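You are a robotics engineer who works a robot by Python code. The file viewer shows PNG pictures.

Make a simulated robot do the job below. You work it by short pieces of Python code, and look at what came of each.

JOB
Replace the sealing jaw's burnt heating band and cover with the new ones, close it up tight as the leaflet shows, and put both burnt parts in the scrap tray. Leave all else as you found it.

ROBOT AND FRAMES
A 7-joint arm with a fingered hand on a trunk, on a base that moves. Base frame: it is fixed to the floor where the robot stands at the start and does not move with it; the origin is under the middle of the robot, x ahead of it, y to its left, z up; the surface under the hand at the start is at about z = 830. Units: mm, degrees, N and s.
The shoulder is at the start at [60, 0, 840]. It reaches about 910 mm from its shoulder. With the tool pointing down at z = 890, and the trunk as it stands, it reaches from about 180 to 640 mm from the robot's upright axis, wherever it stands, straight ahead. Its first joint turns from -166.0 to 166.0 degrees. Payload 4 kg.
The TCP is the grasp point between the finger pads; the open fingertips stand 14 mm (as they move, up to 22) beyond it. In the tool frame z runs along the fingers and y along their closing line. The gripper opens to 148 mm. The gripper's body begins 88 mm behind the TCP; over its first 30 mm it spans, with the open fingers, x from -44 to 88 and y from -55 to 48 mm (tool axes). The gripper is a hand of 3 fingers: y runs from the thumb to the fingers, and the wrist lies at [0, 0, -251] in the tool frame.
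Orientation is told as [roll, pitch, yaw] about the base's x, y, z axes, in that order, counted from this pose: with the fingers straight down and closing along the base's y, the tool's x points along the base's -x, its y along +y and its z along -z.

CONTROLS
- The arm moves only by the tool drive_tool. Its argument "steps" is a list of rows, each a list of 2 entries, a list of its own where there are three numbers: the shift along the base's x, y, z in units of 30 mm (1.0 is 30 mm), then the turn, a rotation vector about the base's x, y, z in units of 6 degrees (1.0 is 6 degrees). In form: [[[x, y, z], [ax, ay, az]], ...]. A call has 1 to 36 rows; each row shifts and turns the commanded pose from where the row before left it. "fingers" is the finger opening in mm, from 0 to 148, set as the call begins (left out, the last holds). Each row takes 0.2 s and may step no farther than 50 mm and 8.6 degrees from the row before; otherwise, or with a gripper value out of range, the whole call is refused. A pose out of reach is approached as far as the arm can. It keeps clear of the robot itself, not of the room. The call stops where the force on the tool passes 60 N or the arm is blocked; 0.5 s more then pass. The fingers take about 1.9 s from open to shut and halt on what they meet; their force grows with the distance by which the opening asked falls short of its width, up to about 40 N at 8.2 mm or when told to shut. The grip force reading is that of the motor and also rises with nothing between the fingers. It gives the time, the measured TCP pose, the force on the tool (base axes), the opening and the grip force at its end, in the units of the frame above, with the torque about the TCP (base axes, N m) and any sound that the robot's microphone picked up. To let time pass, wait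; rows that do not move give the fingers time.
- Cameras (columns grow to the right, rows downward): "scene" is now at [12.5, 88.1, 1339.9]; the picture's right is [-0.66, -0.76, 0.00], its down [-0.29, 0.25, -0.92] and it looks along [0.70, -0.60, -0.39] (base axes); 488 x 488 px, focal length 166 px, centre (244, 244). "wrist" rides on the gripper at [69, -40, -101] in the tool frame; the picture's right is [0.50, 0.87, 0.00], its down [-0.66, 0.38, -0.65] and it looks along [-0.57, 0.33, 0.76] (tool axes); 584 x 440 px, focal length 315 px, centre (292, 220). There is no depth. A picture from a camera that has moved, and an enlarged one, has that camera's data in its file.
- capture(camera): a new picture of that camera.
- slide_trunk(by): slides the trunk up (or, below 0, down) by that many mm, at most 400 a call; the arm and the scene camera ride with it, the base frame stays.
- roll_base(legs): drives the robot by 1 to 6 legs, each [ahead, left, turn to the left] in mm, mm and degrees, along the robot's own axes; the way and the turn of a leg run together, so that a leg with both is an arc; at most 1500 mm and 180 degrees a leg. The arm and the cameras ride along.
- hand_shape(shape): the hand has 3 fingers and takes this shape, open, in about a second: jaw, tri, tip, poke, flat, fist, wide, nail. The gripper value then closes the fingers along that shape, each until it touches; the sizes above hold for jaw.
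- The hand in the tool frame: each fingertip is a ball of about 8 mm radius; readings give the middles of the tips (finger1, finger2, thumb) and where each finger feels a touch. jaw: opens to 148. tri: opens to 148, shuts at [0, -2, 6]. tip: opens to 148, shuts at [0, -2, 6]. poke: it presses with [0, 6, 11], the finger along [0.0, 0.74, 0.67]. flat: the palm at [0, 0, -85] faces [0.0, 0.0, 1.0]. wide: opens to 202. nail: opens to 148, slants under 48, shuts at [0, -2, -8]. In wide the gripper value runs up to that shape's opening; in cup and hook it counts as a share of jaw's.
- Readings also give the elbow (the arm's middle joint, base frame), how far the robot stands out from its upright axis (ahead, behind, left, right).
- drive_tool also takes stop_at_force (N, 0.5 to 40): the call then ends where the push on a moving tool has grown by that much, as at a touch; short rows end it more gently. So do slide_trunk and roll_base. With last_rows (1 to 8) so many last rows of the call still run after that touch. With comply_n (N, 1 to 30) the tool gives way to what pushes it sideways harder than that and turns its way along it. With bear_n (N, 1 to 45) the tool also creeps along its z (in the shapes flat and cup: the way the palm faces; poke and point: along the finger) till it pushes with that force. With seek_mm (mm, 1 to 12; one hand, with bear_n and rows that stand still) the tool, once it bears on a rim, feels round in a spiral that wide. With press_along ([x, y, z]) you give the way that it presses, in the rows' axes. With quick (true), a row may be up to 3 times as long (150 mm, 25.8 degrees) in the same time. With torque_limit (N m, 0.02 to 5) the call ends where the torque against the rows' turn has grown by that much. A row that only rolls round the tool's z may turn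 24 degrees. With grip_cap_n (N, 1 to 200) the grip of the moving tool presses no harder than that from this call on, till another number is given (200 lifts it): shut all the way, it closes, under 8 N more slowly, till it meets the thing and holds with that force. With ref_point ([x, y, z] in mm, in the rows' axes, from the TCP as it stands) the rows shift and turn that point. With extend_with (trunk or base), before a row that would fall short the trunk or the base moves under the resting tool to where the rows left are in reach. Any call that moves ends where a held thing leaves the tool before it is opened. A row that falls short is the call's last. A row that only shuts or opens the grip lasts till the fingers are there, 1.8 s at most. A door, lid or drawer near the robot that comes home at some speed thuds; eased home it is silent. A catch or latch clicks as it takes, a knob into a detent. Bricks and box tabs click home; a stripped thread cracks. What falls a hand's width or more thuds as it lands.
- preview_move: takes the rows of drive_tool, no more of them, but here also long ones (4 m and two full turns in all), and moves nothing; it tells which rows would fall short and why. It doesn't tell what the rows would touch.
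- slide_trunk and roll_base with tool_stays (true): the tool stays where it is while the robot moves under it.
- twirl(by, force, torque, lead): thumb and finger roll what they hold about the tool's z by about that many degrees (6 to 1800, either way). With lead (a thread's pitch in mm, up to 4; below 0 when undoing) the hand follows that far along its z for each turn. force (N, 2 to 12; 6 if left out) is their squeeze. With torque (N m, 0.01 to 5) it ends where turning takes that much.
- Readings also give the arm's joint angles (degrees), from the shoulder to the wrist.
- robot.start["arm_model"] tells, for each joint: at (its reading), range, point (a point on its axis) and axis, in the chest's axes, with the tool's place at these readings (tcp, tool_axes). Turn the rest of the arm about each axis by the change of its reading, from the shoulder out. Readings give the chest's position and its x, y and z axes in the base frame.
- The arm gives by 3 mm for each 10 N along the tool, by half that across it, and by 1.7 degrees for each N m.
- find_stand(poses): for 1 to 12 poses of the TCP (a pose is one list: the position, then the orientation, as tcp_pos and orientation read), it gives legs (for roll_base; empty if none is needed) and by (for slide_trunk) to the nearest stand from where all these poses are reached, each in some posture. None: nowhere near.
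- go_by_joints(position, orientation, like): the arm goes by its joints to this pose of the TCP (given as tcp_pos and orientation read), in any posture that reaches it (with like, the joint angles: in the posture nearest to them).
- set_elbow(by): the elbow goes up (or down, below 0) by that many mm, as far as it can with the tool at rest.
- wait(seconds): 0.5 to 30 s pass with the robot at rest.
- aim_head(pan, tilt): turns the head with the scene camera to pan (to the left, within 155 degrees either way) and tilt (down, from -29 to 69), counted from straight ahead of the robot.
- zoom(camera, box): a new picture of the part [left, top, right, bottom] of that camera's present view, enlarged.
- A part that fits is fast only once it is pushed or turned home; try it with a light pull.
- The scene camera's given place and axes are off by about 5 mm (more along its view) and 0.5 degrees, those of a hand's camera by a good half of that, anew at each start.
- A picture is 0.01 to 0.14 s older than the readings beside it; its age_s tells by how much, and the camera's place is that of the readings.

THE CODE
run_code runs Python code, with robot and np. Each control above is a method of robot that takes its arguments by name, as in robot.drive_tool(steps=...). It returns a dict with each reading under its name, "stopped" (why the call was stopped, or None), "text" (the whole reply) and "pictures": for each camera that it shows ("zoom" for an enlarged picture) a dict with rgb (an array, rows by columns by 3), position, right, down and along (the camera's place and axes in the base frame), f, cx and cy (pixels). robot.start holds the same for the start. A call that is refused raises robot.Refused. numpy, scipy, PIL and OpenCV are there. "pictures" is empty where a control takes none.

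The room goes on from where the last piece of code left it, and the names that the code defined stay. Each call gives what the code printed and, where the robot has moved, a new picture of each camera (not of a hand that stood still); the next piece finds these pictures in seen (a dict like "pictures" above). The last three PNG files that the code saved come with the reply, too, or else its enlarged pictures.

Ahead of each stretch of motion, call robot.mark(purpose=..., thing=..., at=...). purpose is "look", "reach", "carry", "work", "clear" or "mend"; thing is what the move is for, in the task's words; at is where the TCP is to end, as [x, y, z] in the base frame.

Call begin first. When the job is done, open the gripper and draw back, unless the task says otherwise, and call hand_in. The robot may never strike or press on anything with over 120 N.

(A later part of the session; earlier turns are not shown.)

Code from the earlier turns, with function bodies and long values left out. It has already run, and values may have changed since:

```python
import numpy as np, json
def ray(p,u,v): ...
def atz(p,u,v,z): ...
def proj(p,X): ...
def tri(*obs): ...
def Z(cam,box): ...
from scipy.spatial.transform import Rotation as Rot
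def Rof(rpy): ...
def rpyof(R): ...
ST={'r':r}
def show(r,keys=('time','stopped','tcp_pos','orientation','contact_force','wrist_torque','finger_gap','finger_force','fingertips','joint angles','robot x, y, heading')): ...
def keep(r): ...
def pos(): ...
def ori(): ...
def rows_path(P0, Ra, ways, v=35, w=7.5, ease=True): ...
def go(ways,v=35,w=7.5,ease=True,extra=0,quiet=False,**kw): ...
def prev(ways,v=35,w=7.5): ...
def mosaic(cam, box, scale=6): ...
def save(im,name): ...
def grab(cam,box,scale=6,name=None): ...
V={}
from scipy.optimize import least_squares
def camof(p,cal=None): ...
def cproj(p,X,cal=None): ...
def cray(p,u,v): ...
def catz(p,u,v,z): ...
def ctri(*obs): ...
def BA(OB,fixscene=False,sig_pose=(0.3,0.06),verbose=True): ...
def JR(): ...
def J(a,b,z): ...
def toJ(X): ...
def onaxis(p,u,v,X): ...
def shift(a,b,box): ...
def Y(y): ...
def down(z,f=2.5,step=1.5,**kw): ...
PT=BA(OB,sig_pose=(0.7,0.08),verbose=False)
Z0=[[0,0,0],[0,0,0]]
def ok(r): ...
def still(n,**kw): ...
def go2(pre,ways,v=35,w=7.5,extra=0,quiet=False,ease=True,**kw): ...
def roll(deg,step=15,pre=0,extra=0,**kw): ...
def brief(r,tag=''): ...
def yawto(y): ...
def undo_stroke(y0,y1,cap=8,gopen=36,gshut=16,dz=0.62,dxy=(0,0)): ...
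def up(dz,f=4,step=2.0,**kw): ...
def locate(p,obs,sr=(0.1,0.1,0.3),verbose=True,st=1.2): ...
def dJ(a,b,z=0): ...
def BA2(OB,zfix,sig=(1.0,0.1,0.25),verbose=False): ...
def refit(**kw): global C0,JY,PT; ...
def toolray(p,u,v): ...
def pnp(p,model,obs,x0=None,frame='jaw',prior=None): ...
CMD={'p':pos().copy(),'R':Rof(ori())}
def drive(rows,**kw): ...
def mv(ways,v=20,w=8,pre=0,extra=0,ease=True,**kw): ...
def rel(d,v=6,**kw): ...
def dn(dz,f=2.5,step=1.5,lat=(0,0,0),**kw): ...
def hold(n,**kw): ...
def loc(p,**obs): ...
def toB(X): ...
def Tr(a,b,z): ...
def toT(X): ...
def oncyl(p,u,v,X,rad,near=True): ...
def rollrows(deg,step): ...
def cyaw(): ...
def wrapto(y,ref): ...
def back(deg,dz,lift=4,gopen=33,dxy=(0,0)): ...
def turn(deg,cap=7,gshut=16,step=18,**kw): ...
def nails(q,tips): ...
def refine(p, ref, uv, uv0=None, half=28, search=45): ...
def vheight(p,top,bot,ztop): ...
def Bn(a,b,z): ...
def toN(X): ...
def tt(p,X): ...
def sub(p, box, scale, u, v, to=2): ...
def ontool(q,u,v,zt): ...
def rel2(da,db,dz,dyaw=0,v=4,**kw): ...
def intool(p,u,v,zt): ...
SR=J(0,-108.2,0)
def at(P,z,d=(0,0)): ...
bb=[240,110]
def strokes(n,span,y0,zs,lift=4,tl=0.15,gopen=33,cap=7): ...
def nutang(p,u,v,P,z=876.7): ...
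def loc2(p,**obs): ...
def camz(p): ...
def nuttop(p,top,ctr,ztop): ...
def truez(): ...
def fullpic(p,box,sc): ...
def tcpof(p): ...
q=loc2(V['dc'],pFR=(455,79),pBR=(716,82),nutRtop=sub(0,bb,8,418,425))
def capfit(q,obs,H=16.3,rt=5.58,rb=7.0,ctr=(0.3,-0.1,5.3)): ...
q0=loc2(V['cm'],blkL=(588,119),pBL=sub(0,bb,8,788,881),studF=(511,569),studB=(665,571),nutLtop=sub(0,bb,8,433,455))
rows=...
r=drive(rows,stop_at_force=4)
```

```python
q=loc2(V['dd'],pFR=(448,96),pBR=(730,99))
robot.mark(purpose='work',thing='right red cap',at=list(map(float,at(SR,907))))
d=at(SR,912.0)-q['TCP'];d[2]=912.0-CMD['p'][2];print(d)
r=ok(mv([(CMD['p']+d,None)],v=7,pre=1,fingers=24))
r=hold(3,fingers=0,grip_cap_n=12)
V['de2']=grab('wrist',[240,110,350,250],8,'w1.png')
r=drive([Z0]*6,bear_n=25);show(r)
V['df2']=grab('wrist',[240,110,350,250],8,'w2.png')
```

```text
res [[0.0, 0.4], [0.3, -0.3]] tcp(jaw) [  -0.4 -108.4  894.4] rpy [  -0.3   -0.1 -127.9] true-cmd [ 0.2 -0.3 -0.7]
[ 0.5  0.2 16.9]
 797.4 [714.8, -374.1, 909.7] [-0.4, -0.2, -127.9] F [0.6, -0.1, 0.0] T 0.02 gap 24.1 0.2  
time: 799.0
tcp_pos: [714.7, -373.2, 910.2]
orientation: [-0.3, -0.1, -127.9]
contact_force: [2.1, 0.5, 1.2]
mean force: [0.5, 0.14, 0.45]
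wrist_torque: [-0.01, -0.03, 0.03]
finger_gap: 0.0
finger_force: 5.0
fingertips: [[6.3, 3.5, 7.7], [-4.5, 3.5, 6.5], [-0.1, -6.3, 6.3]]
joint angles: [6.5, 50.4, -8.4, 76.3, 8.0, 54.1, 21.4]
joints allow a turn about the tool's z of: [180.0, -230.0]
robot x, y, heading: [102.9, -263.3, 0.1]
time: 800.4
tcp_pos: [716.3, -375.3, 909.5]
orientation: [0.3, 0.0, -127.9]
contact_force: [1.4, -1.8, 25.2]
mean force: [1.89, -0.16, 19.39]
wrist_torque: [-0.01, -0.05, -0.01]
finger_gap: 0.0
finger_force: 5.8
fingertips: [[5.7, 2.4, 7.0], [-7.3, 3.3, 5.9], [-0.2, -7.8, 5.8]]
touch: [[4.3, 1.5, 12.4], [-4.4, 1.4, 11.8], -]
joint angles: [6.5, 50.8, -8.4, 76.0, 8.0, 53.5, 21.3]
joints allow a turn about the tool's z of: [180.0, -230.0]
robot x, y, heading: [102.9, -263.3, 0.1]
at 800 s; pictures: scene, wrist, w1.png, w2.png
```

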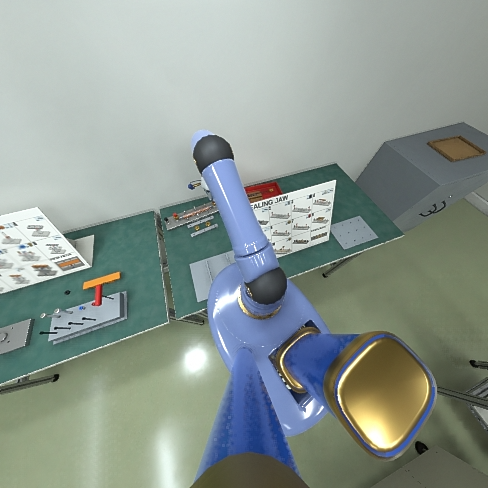

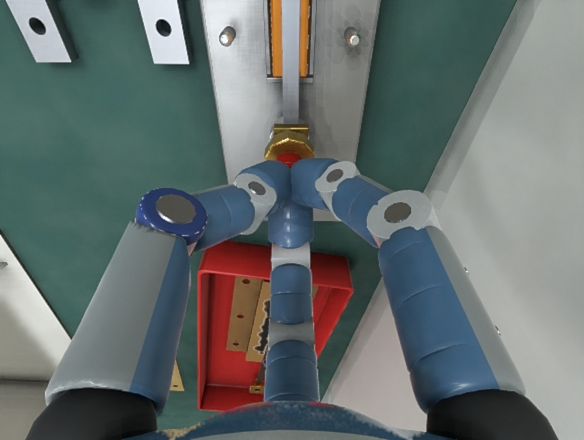

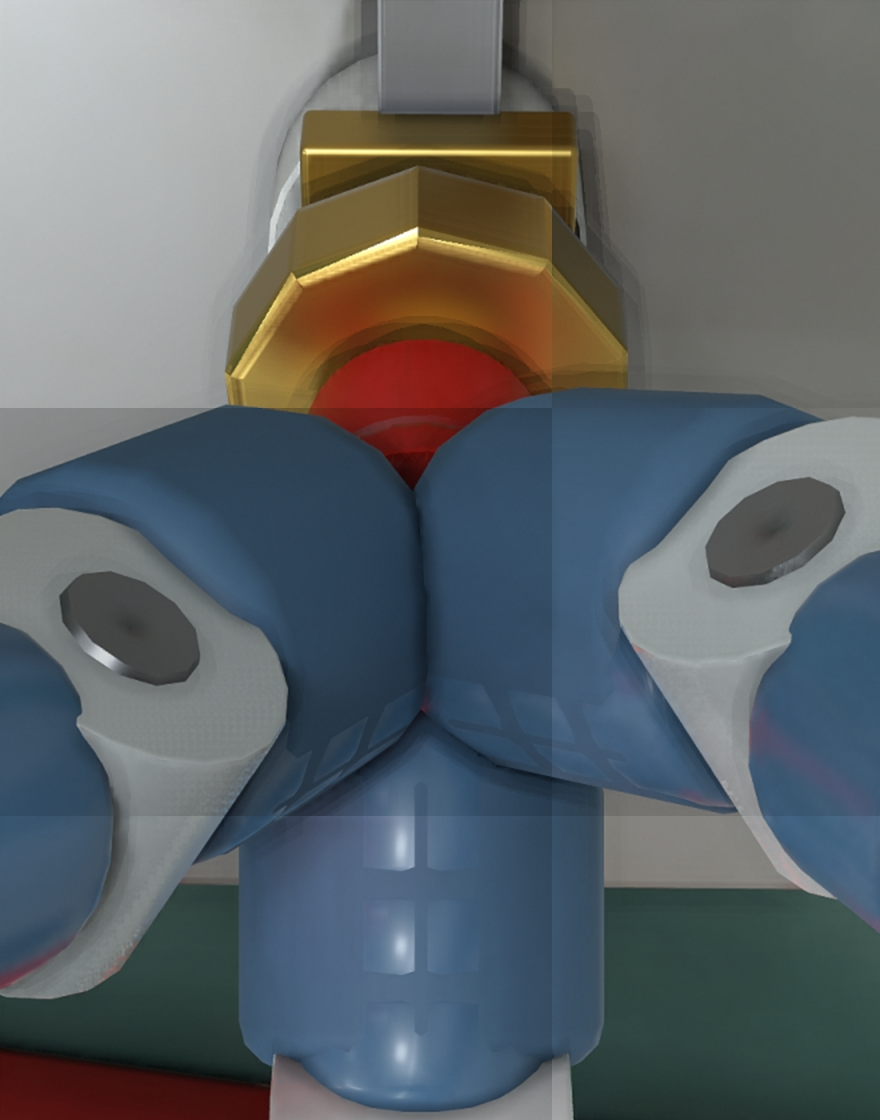

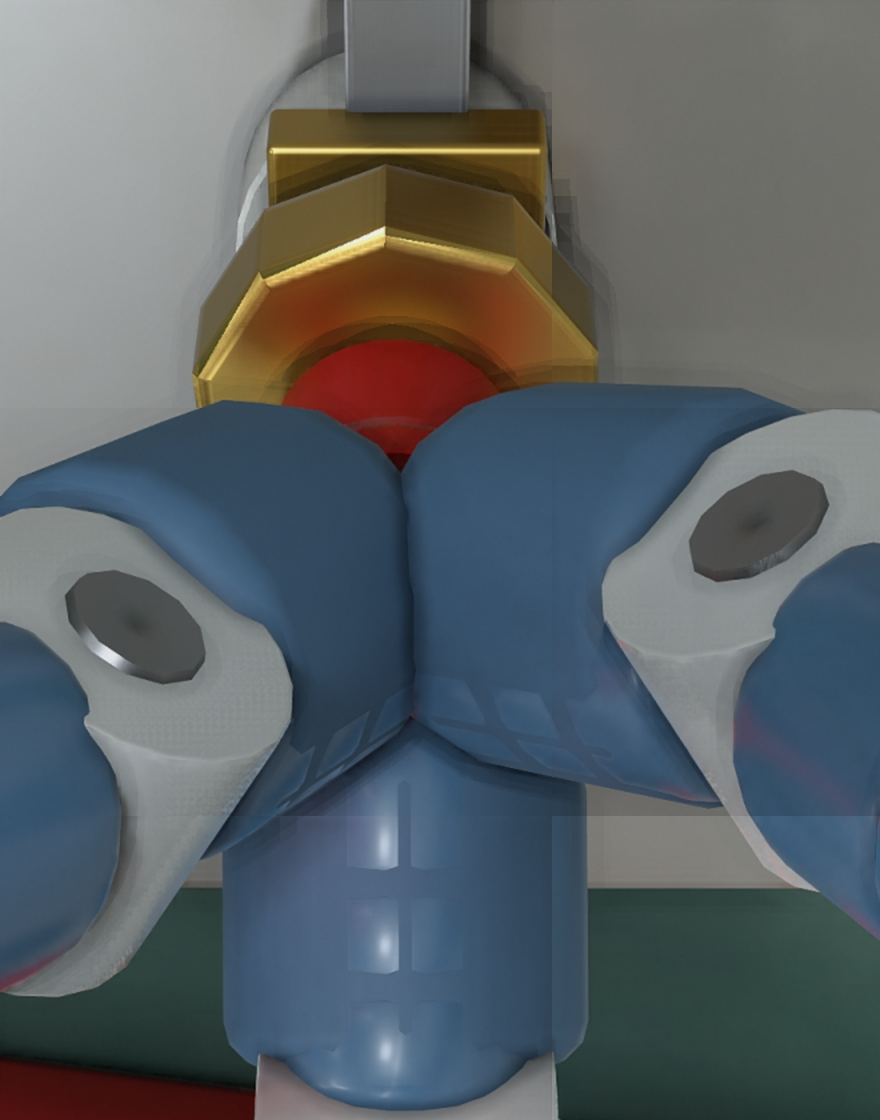

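```python
r=drive([Z0]*5,bear_n=33);show(r)
V['dg2']=grab('wrist',[240,110,350,250],8,'w2.png')
```

```text
time: 801.6
tcp_pos: [716.3, -375.3, 909.3]
orientation: [0.5, 0.2, -127.8]
contact_force: [4.0, -1.0, 33.2]
mean force: [2.77, -0.39, 31.36]
wrist_torque: [-0.03, -0.1, 0.02]
finger_gap: 0.0
finger_force: 5.1
fingertips: [[6.2, 2.7, 5.7], [-7.3, 3.3, 5.9], [-0.2, -7.8, 5.8]]
touch: [[3.8, 1.5, 12.6], [-4.5, 1.5, 13.3], -]
joint angles: [6.5, 50.7, -8.3, 76.3, 8.0, 53.1, 21.2]
joints allow a turn about the tool's z of: [180.0, -230.0]
robot x, y, heading: [102.9, -263.3, 0.1]
at 802 s; pictures: scene, wrist, w2.png
```

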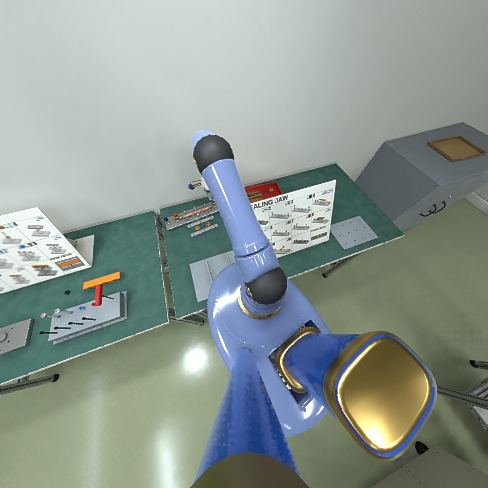

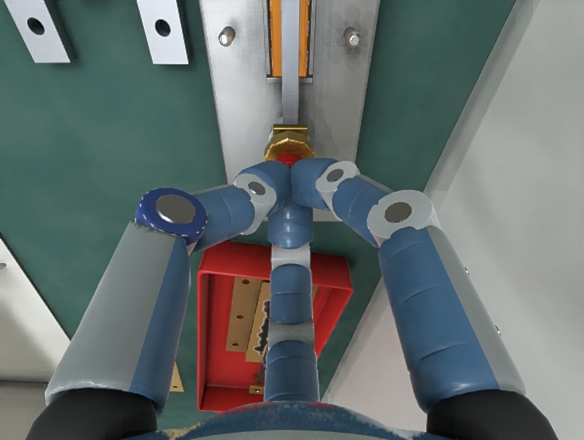

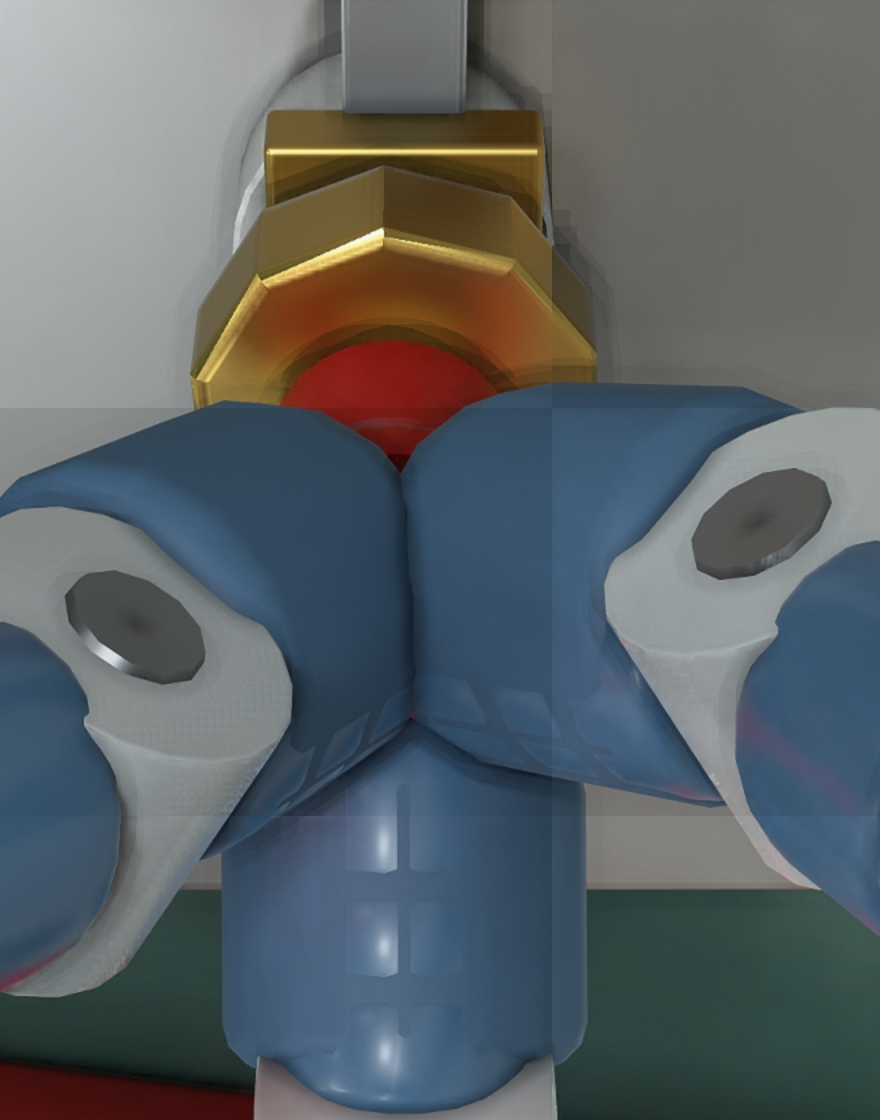

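```python
robot.mark(purpose='mend',thing='right red cap',at=list(map(float,at(SR,895))))
r=drive([[[0,0,6/30],[0,0,0]],[[0,0,6/30],[0,0,0]]]);
r=hold(2,fingers=24,grip_cap_n=6)
CMD['p']=pos().copy();CMD['R']=Rof(ori())
V['dh']=grab('wrist',[0,0,584,440],2)
V['dh2']=grab('wrist',[240,110,350,250],8,'w2.png')
V['sdh']=grab('scene',[200,185,228,213],32,'s.png')
```

```text
time: 803.9
tcp_pos: [716.7, -374.2, 909.9]
orientation: [0.0, -0.1, -127.8]
contact_force: [0.2, 0.5, 0.6]
mean force: [0.06, 0.08, 0.16]
wrist_torque: [0.01, -0.03, -0.02]
finger_gap: 24.3
finger_force: 0.1
fingertips: [[16.7, 10.2, 6.2], [-17.1, 10.1, 5.7], [0.3, -19.8, 6.6]]
joint angles: [6.4, 50.5, -8.4, 76.3, 7.9, 53.8, 21.4]
joints allow a turn about the tool's z of: [180.0, -230.0]
robot x, y, heading: [102.9, -263.3, 0.1]
at 804 s; pictures: scene, wrist, w2.png, s.png
```

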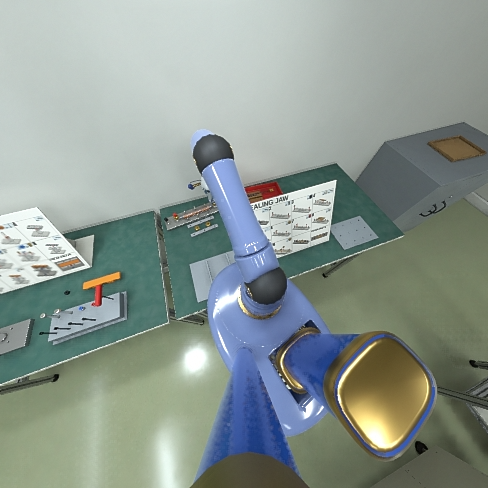

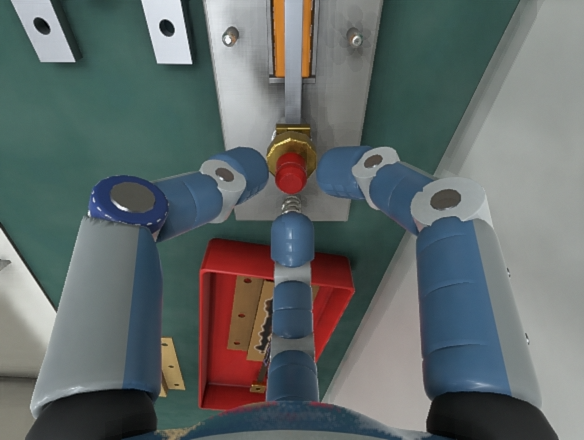

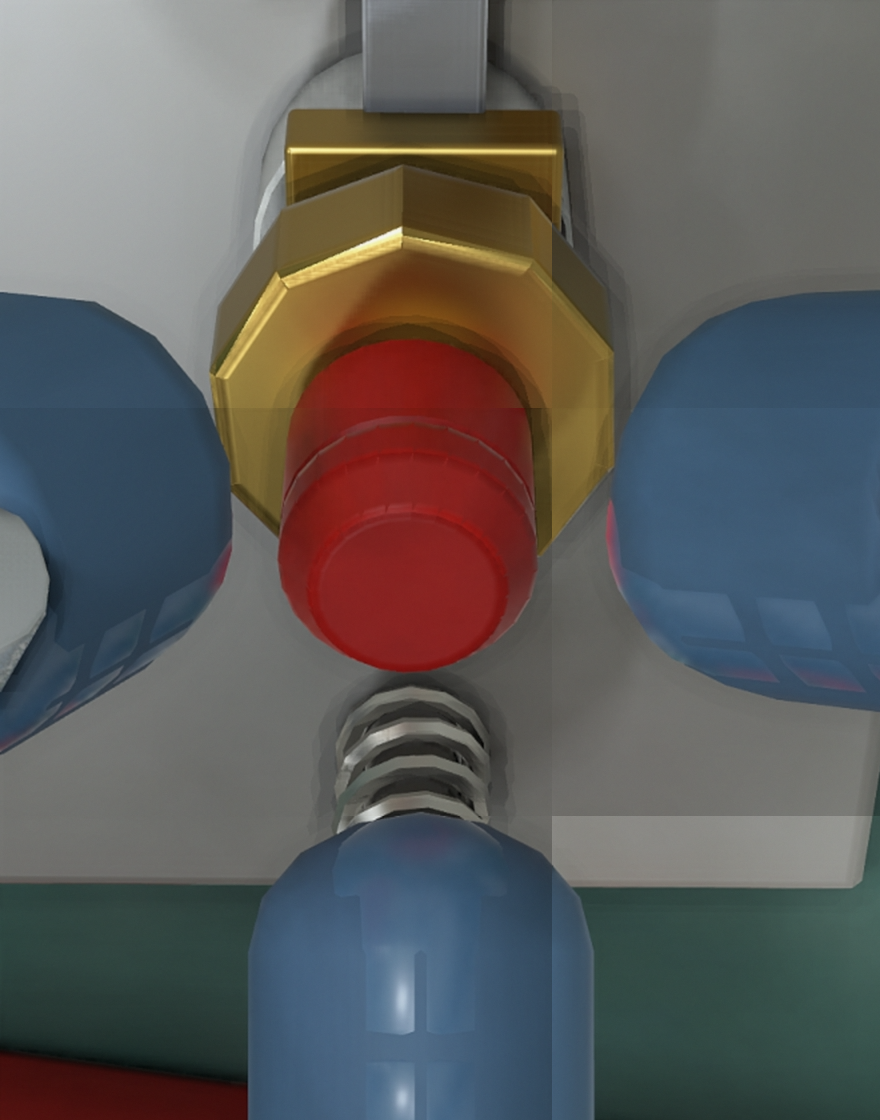

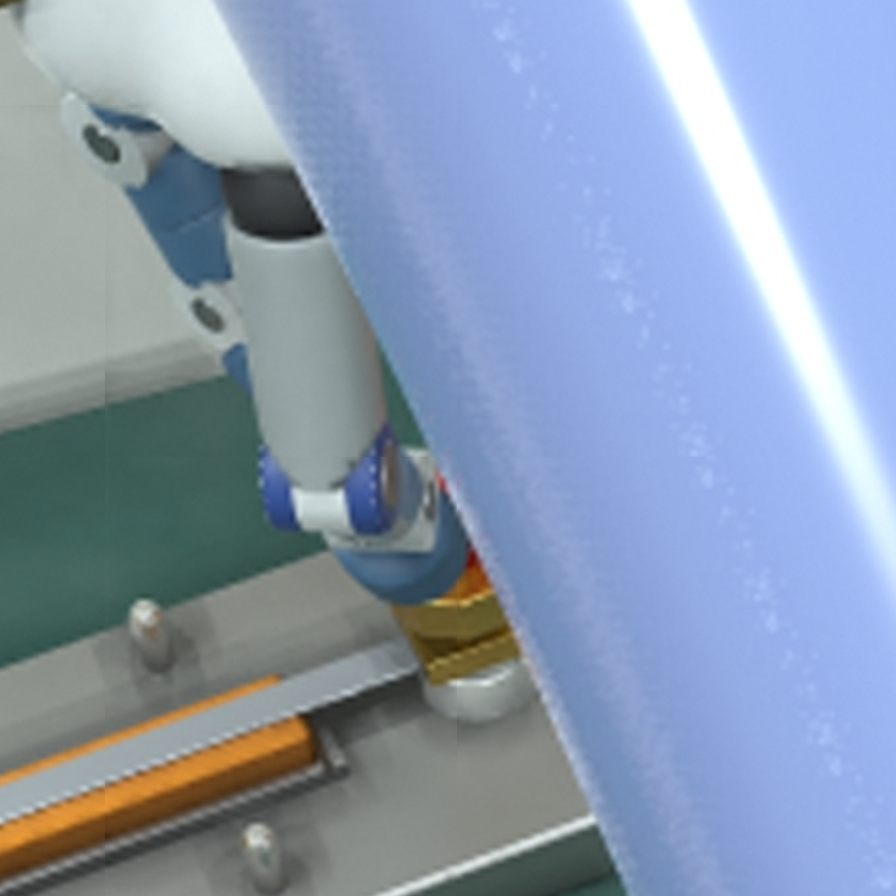

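```python
q=loc2(V['dh'],pFR=(454,79),pBR=(714,83))
print(onaxis(q,*sub(0,bb,8,408,592),SR))
d=at(SR,896.0)-q['TCP'];print(d)
CMD['p']=q['TCP'].copy()
r=ok(mv([(CMD['p']+d,None)],v=6))
r=hold(4,fingers=6,grip_cap_n=10)
V['di2']=grab('wrist',[240,110,350,250],8,'w1.png')
r=ok(mv([(CMD['p']+[0,0,11.5],None)],v=4));show(r)
V['dj']=grab('wrist',[0,0,584,440],2)
V['dj2']=grab('wrist',[240,110,350,250],8,'w2.png')
```

```text
res [[0.9, 0.6], [-0.7, -0.8]] tcp(jaw) [   0.9 -107.9  909.7] rpy [   0.    -0.1 -127.7] true-cmd [-0.1 -0.2 -0.2]
[ 715.7 -374.5  895.7]
[ -0.9  -0.2 -13.7]
 805.0 [713.5, -373.8, 892.1] [0.0, -0.1, -127.8] F [0.2, 0.4, 0.1] T 0.04 gap 24.9 0.1  
time: 807.4
tcp_pos: [713.5, -373.4, 891.9]
orientation: [0.0, -0.2, -127.9]
contact_force: [1.2, -0.2, 0.9]
mean force: [0.02, 0.4, 0.2]
wrist_torque: [0.0, 0.0, -0.01]
finger_gap: 12.8
finger_force: 8.2
fingertips: [[12.4, 6.6, 4.8], [-10.0, 6.3, 5.8], [0.1, -11.5, 4.8]]
touch: [[7.1, 5.0, 5.3], [-5.3, 4.0, 4.8], [-0.5, -7.7, 4.8]]
joint angles: [6.6, 51.7, -8.2, 77.3, 8.1, 51.6, 21.1]
joints allow a turn about the tool's z of: [180.0, -230.0]
robot x, y, heading: [102.9, -263.3, 0.1]
 809.1 [713.9, -374.8, 903.7] [0.1, -0.1, -127.8] F [-0.5, -0.1, 0.0] T 0.02 gap 13.1 7.5  
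time: 809.1
tcp_pos: [713.9, -374.8, 903.7]
orientation: [0.1, -0.1, -127.8]
contact_force: [-0.5, -0.1, 0.0]
wrist_torque: [0.0, 0.01, 0.02]
finger_gap: 13.1
finger_force: 7.5
fingertips: [[12.4, 6.6, 4.8], [-10.0, 6.3, 5.8], [-0.8, -12.3, 5.4]]
touch: [[6.5, 4.0, 5.2], [-5.9, 2.5, 4.7], [-1.4, -6.8, 5.1]]
joint angles: [6.5, 50.7, -8.3, 77.1, 8.0, 52.8, 21.2]
joints allow a turn about the tool's z of: [180.0, -230.0]
robot x, y, heading: [102.9, -263.3, 0.1]
heard: pop
at 809 s; pictures: scene, wrist, w1.png, w2.png
```

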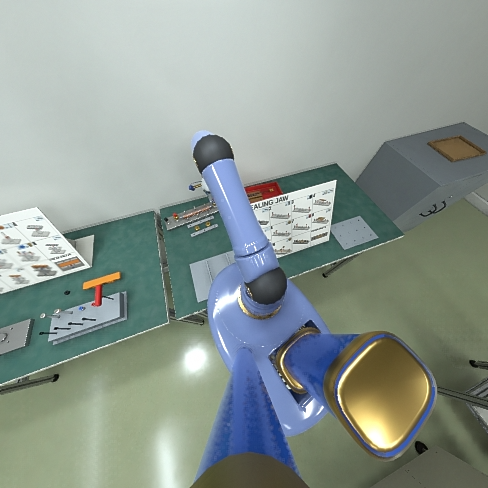

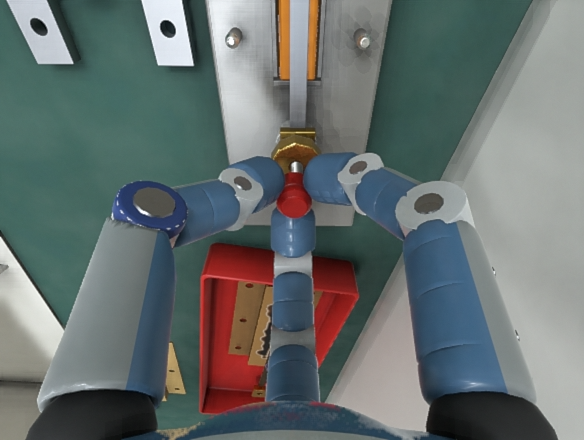

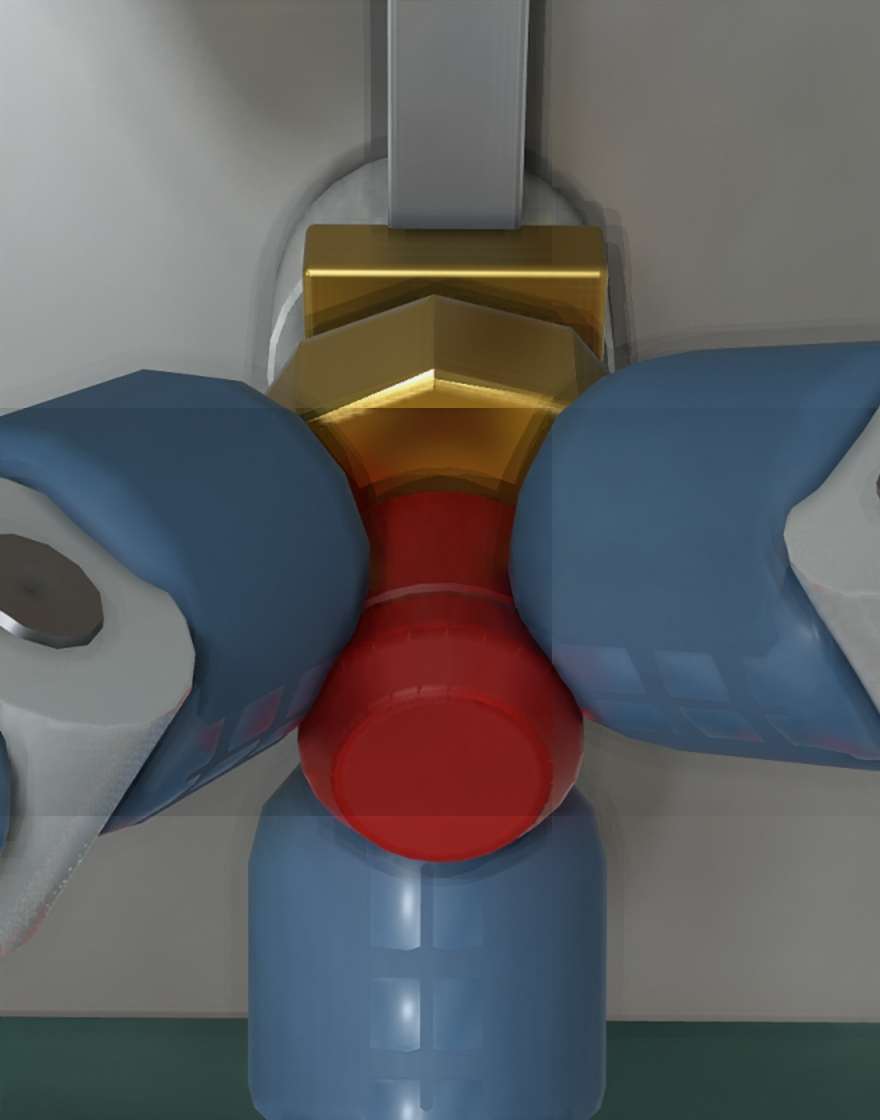

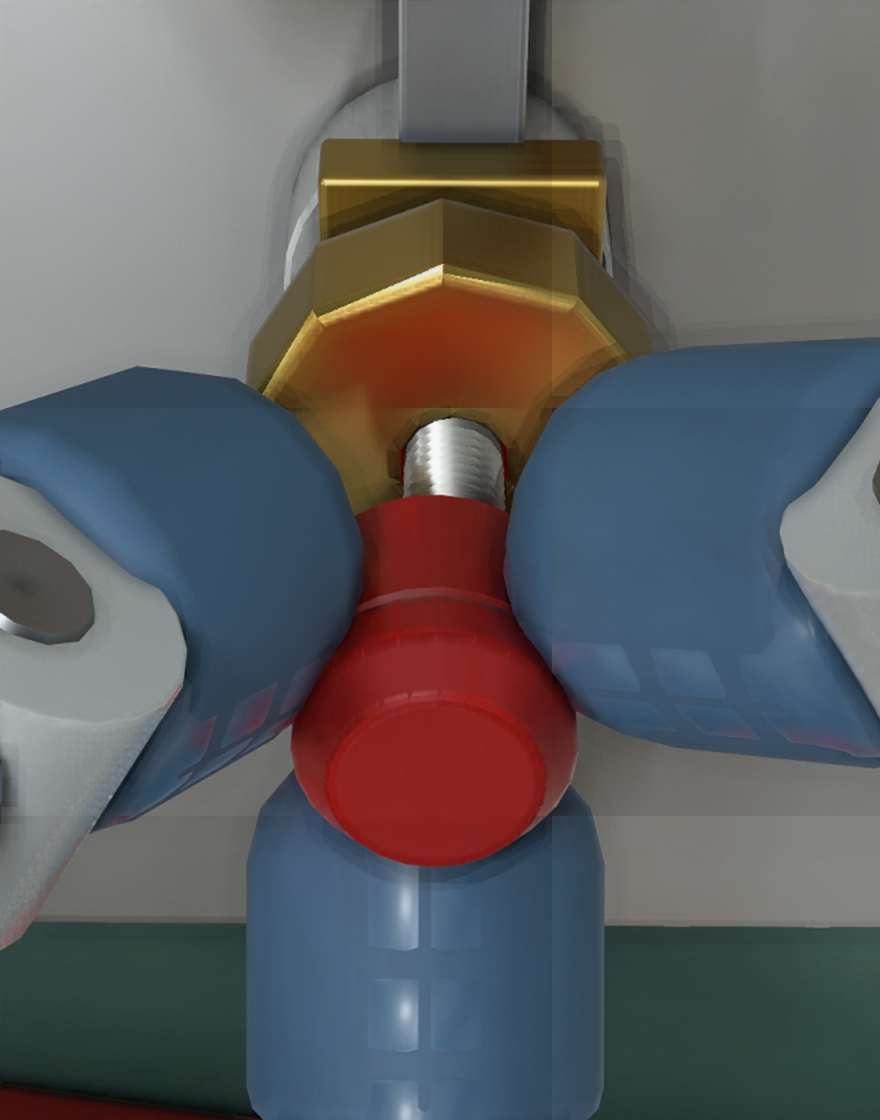

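```python
def brief(r,tag=''):
    print(tag,r['time'],r['tcp_pos'],r['orientation'],'F',r['contact_force'],'T',r['wrist_torque'][2],'gap',r['finger_gap'],r['finger_force'],r['stopped'] or '', 'HEARD '+str(r['heard']) if 'heard' in r else '')
_keep=keep
def keep(r):
    ST['r']=r
    if 'heard' in r['text']: print('   >>>',[l for l in r['text'].split('\n') if 'heard' in l],r['time'])
    return r
q=loc2(V['dj'],pFR=(460,84),pBR=(728,87),nutRtop=sub(0,bb,8,454,462))
T,ax=capfit(q,[327,543,698,867,496,432],ctr=(-0.2,0.2,5.0))
```

```text
res [[0.9, 0.3], [0.3, -0.8], [-1.2, 0.4]] tcp(jaw) [  -1.5 -108.7  904. ] rpy [   0.1   -0.1 -127.9] true-cmd [-1.5 -0.5 -3.5]
res [-0.1  0.1  0.2 -0.4  0.3 -0.3 -0.9 -0.2  0. ] top [  -0.8 -108.8  906.8] bottom [  -1.2 -108.8  890.5] tilt [0.4 1.3]
at 809 s; pictures: none, as the robot has not moved
```

```python
robot.mark(purpose='work',thing='right red cap',at=list(map(float,at(SR,893))))
rows=[[list(dJ(0.8,0.65,-0.5)/30),[-0.4/6,-1.0/6,0]]]+[[[0,0,-1.6/30],[0,0,0]]]*5
r=drive(rows,stop_at_force=3);show(r)
V['dk']=grab('wrist',[0,0,584,440],2)
V['dk2']=grab('wrist',[240,110,350,250],8,'w2.png')
```

```text
time: 811.0
tcp_pos: [716.0, -374.5, 897.1]
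orientation: [0.8, -0.1, -127.9]
contact_force: [0.1, 0.1, 0.7]
wrist_torque: [0.01, 0.0, -0.01]
finger_gap: 13.3
finger_force: 7.1
fingertips: [[11.9, 8.1, 4.5], [-11.5, 6.2, 4.5], [-0.8, -12.3, 5.4]]
touch: [[6.7, 5.2, 5.4], [-6.2, 3.3, 5.1], [-1.1, -6.6, 5.1]]
joint angles: [6.1, 50.8, -8.4, 78.0, 7.9, 51.0, 21.5]
joints allow a turn about the tool's z of: [180.0, -230.0]
robot x, y, heading: [102.9, -263.3, 0.1]
stopped in row 6: the force on the tool changed by as much as was asked; the commanded pose now lies on the row's line, as far along as the tool got
at 811 s; pictures: scene, wrist, w2.png
```

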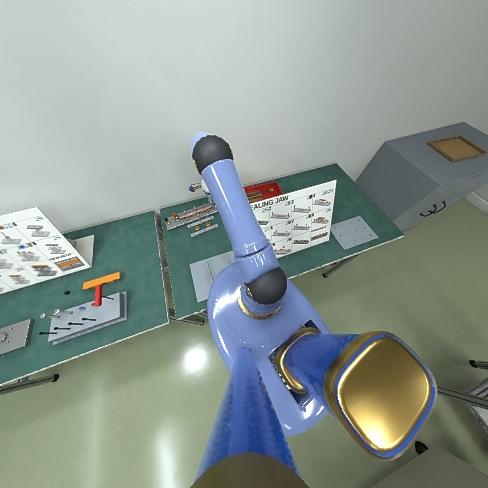

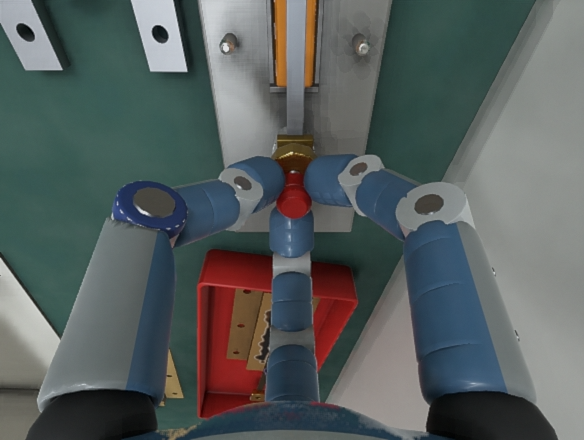

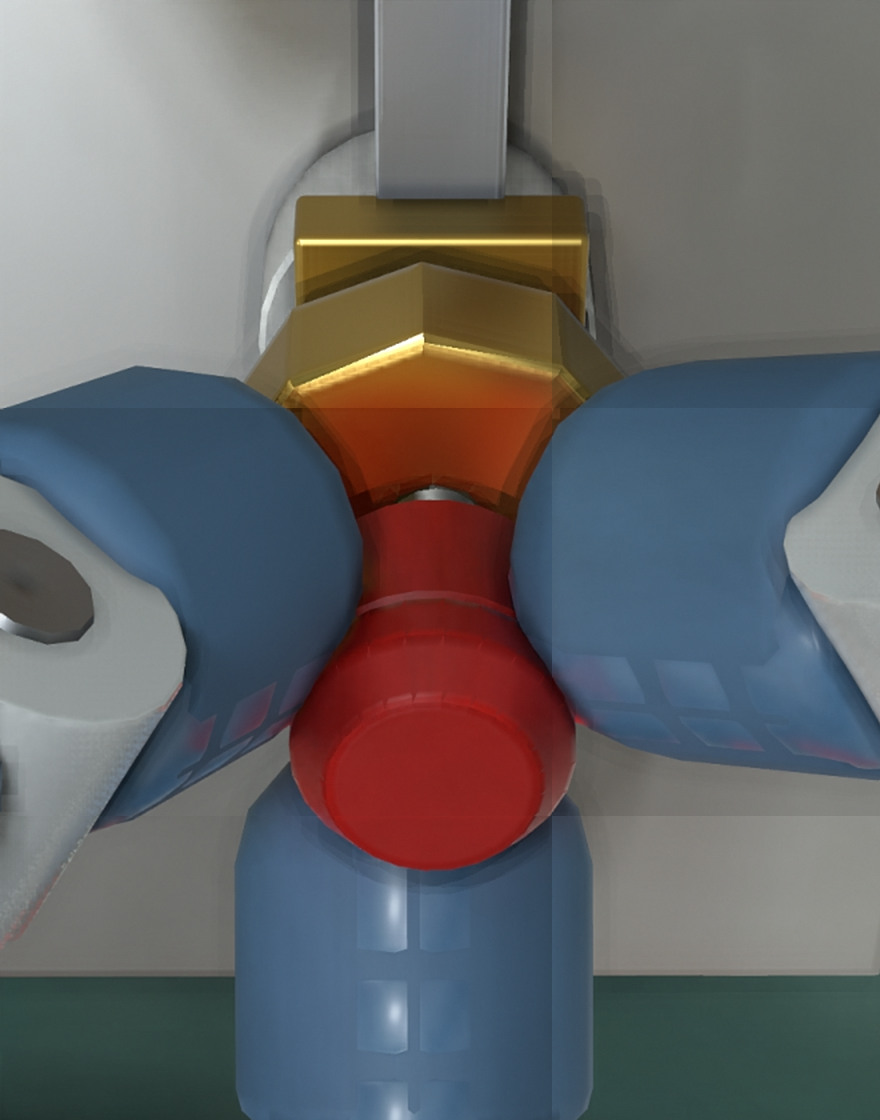

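```python
q=loc2(V['dk'],pFR=(451,96),pBR=(726,99))
T,ax=capfit(q,[325,541,702,870,500,432],ctr=(-0.2,0.4,5.0))
dd=at(SR,0)-(T-8*ax);dd[2]=0;dd=np.clip(dd,-0.8,0.8);print(dd)
r=dn(T[2]-896.3+0.8,f=4,step=1.0,lat=dd);
V['dl']=grab('wrist',[0,0,584,440],2)
V['dl2']=grab('wrist',[240,110,350,250],8,'w2.png')
```

```text
res [[-0.4, 0.5], [0.4, -0.6]] tcp(jaw) [  -1.2 -107.3  898.1] rpy [   0.8   -0.1 -127.8] true-cmd [-2.   0.3 -0.9]
res [-0.2  0.1  0.  -0.   0.  -0.5 -1.4  0.3  0. ] top [  -0.2 -107.7  901.2] bottom [  -0.2 -107.8  884.9] tilt [-0.3  0.1]
[ 0.1 -0.5  0. ]
time: 812.8
tcp_pos: [714.7, -374.1, 892.5]
orientation: [0.8, 0.0, -128.0]
contact_force: [2.2, -1.1, 0.1]
wrist_torque: [-0.03, -0.04, 0.01]
finger_gap: 12.7
finger_force: 7.0
fingertips: [[11.7, 7.1, 4.8], [-10.3, 5.7, 5.2], [-0.8, -12.3, 5.4]]
touch: [[7.1, 3.6, 5.8], [-6.0, 2.6, 4.9], [-0.3, -7.1, 4.6]]
joint angles: [6.2, 51.4, -8.4, 78.0, 8.0, 50.4, 21.4]
joints allow a turn about the tool's z of: [180.0, -230.0]
robot x, y, heading: [102.9, -263.3, 0.1]
at 813 s; pictures: scene, wrist, w2.png
```

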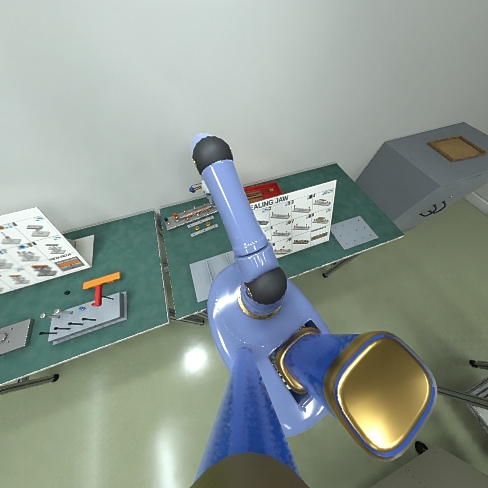

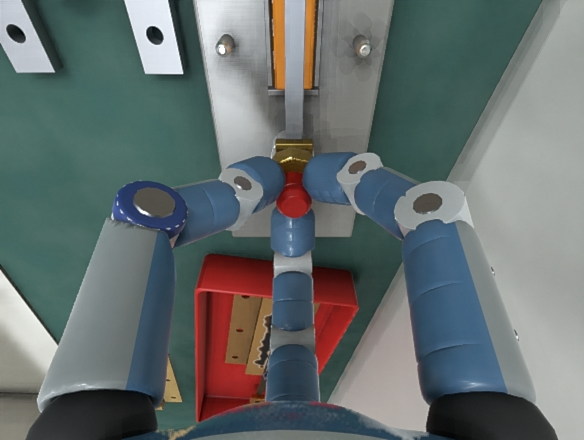

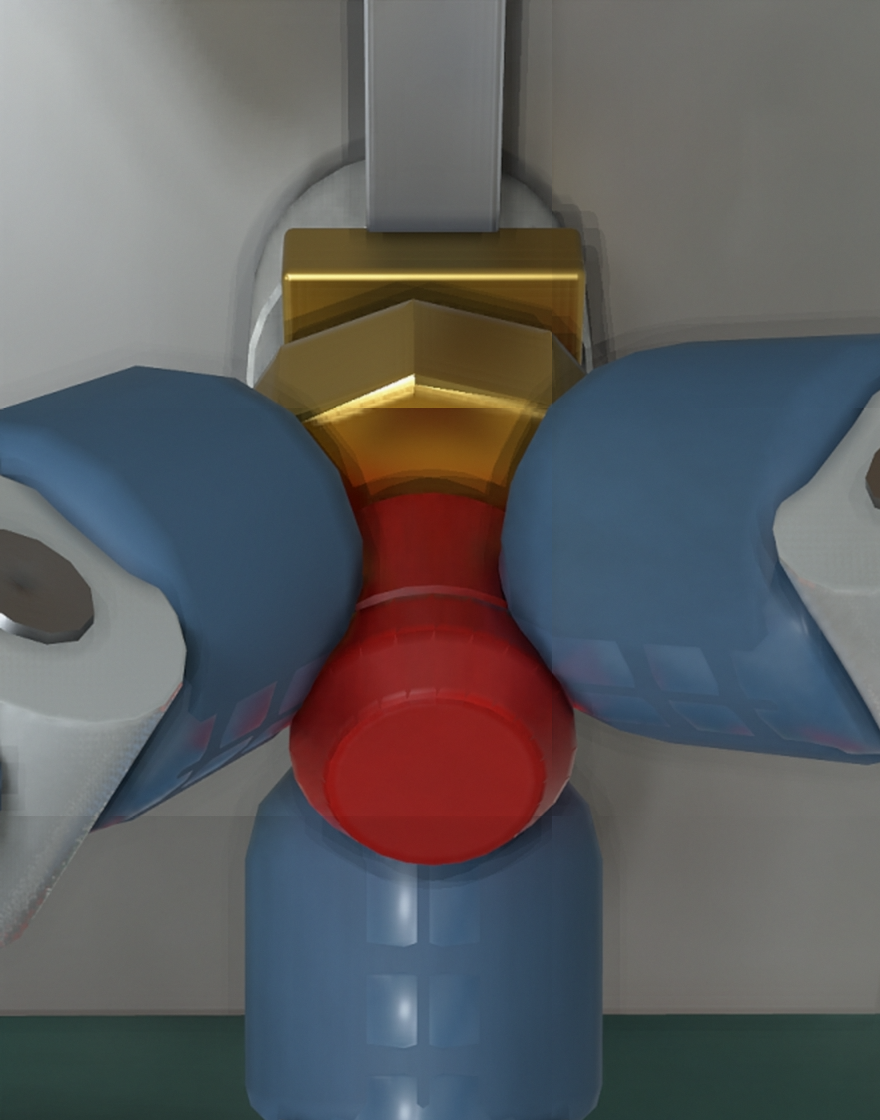

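```python
q=loc2(V['dl'],pFR=(443,100),pBR=(727,103))
d=at(SR,912.5)-q['TCP'];print(d)
r=ok(mv([(CMD['p']+d,Y(-128))],v=7,pre=1,fingers=24))
V['dm']=grab('wrist',[0,0,584,440],2)
V['dm2']=grab('wrist',[240,110,350,250],8,'w1.png')
r=hold(3,fingers=0,grip_cap_n=12)
V['dn2']=grab('wrist',[240,110,350,250],8,'w2.png')
```

```text
res [[-0.7, 0.8], [1.0, -0.7]] tcp(jaw) [  -0.4 -107.7  892.5] rpy [   0.8    0.  -127.9] true-cmd [-1.4  0.3 -0.8]
[ 0.4 -0.5 20. ]
 815.0 [714.7, -373.7, 912.9] [0.0, -0.1, -128.4] F [0.1, 0.2, 0.6] T 0.03 gap 25.6 0.1  
time: 816.8
tcp_pos: [714.7, -373.7, 912.7]
orientation: [0.0, -0.1, -128.4]
contact_force: [0.2, 0.6, -0.2]
mean force: [0.03, -0.29, 0.05]
wrist_torque: [0.01, 0.01, 0.02]
finger_gap: 0.0
finger_force: 12.4
fingertips: [[4.8, 3.0, 7.1], [-6.7, 2.8, 5.5], [-0.2, -5.9, 5.3]]
joint angles: [6.4, 50.1, -8.5, 76.5, 8.0, 54.0, 21.8]
joints allow a turn about the tool's z of: [180.0, -230.0]
robot x, y, heading: [102.9, -263.3, 0.1]
at 817 s; pictures: scene, wrist, w1.png, w2.png
```

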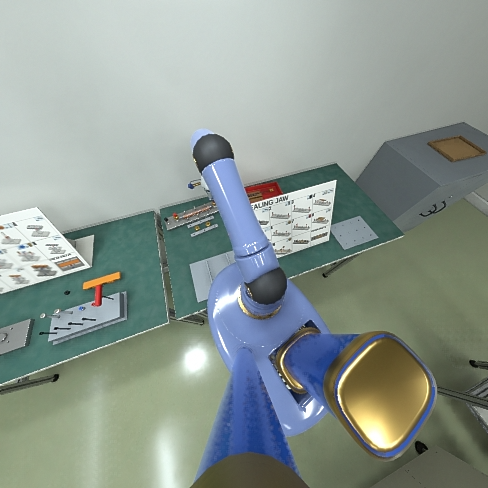

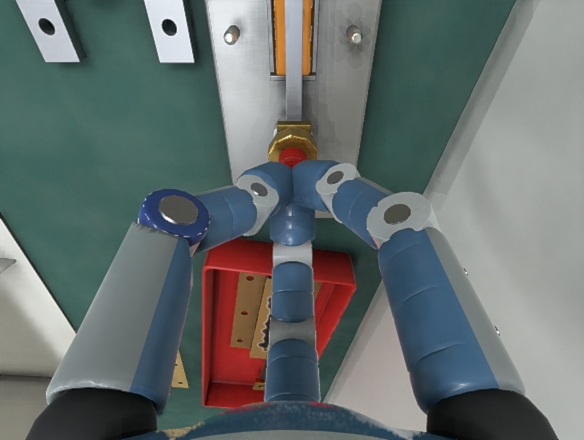

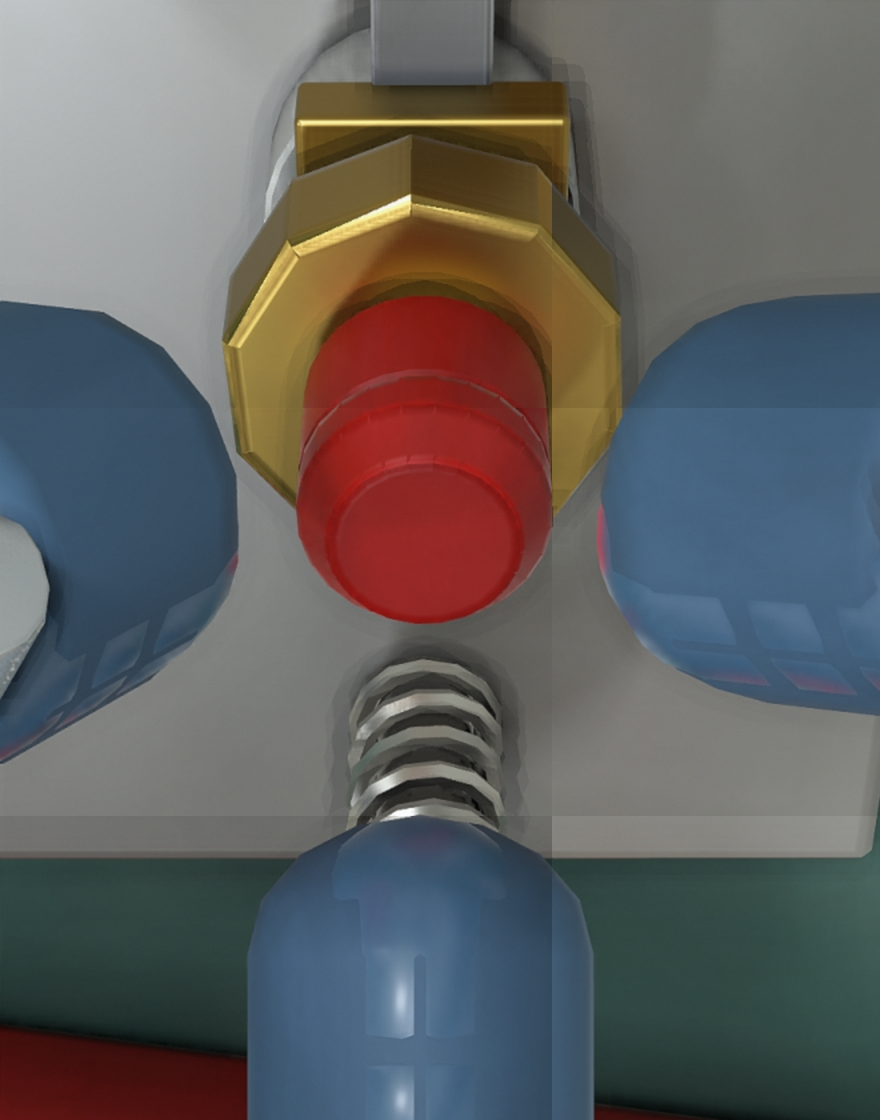

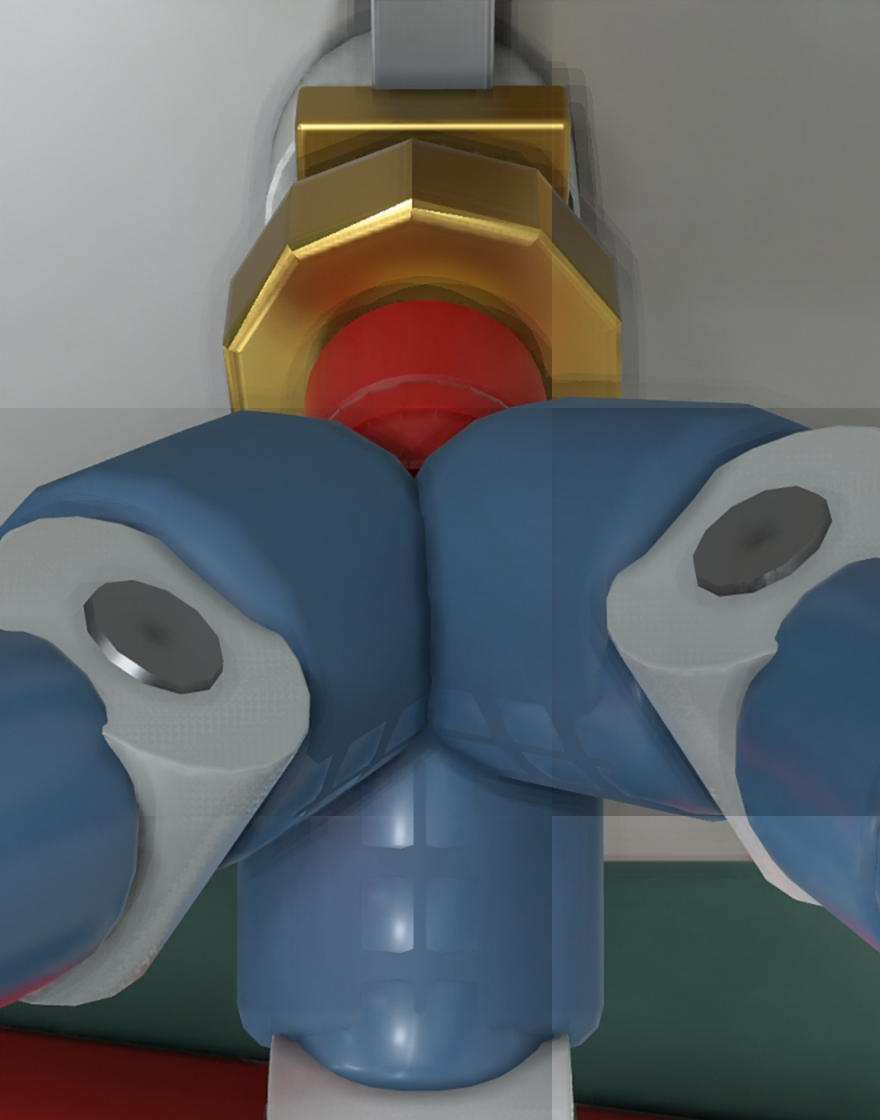

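```python
r=drive([Z0]*6,bear_n=25);show(r)
V['do2']=grab('wrist',[240,110,350,250],8,'w2.png')
```

```text
>>> ['heard: snap'] 818.2
time: 818.2
tcp_pos: [716.4, -374.5, 907.6]
orientation: [0.6, 0.3, -128.3]
contact_force: [2.7, -0.1, 25.0]
mean force: [1.95, 0.34, 16.34]
wrist_torque: [0.04, -0.12, 0.01]
finger_gap: 0.0
finger_force: 5.0
fingertips: [[5.5, 1.5, 6.1], [-6.7, 2.8, 7.3], [0.6, -7.7, 7.5]]
touch: [[2.8, 1.6, 11.7], -, -]
joint angles: [6.5, 50.7, -8.4, 76.5, 8.2, 52.9, 21.6]
joints allow a turn about the tool's z of: [180.0, -230.0]
robot x, y, heading: [102.9, -263.3, 0.1]
heard: snap
at 818 s; pictures: scene, wrist, w2.png
```

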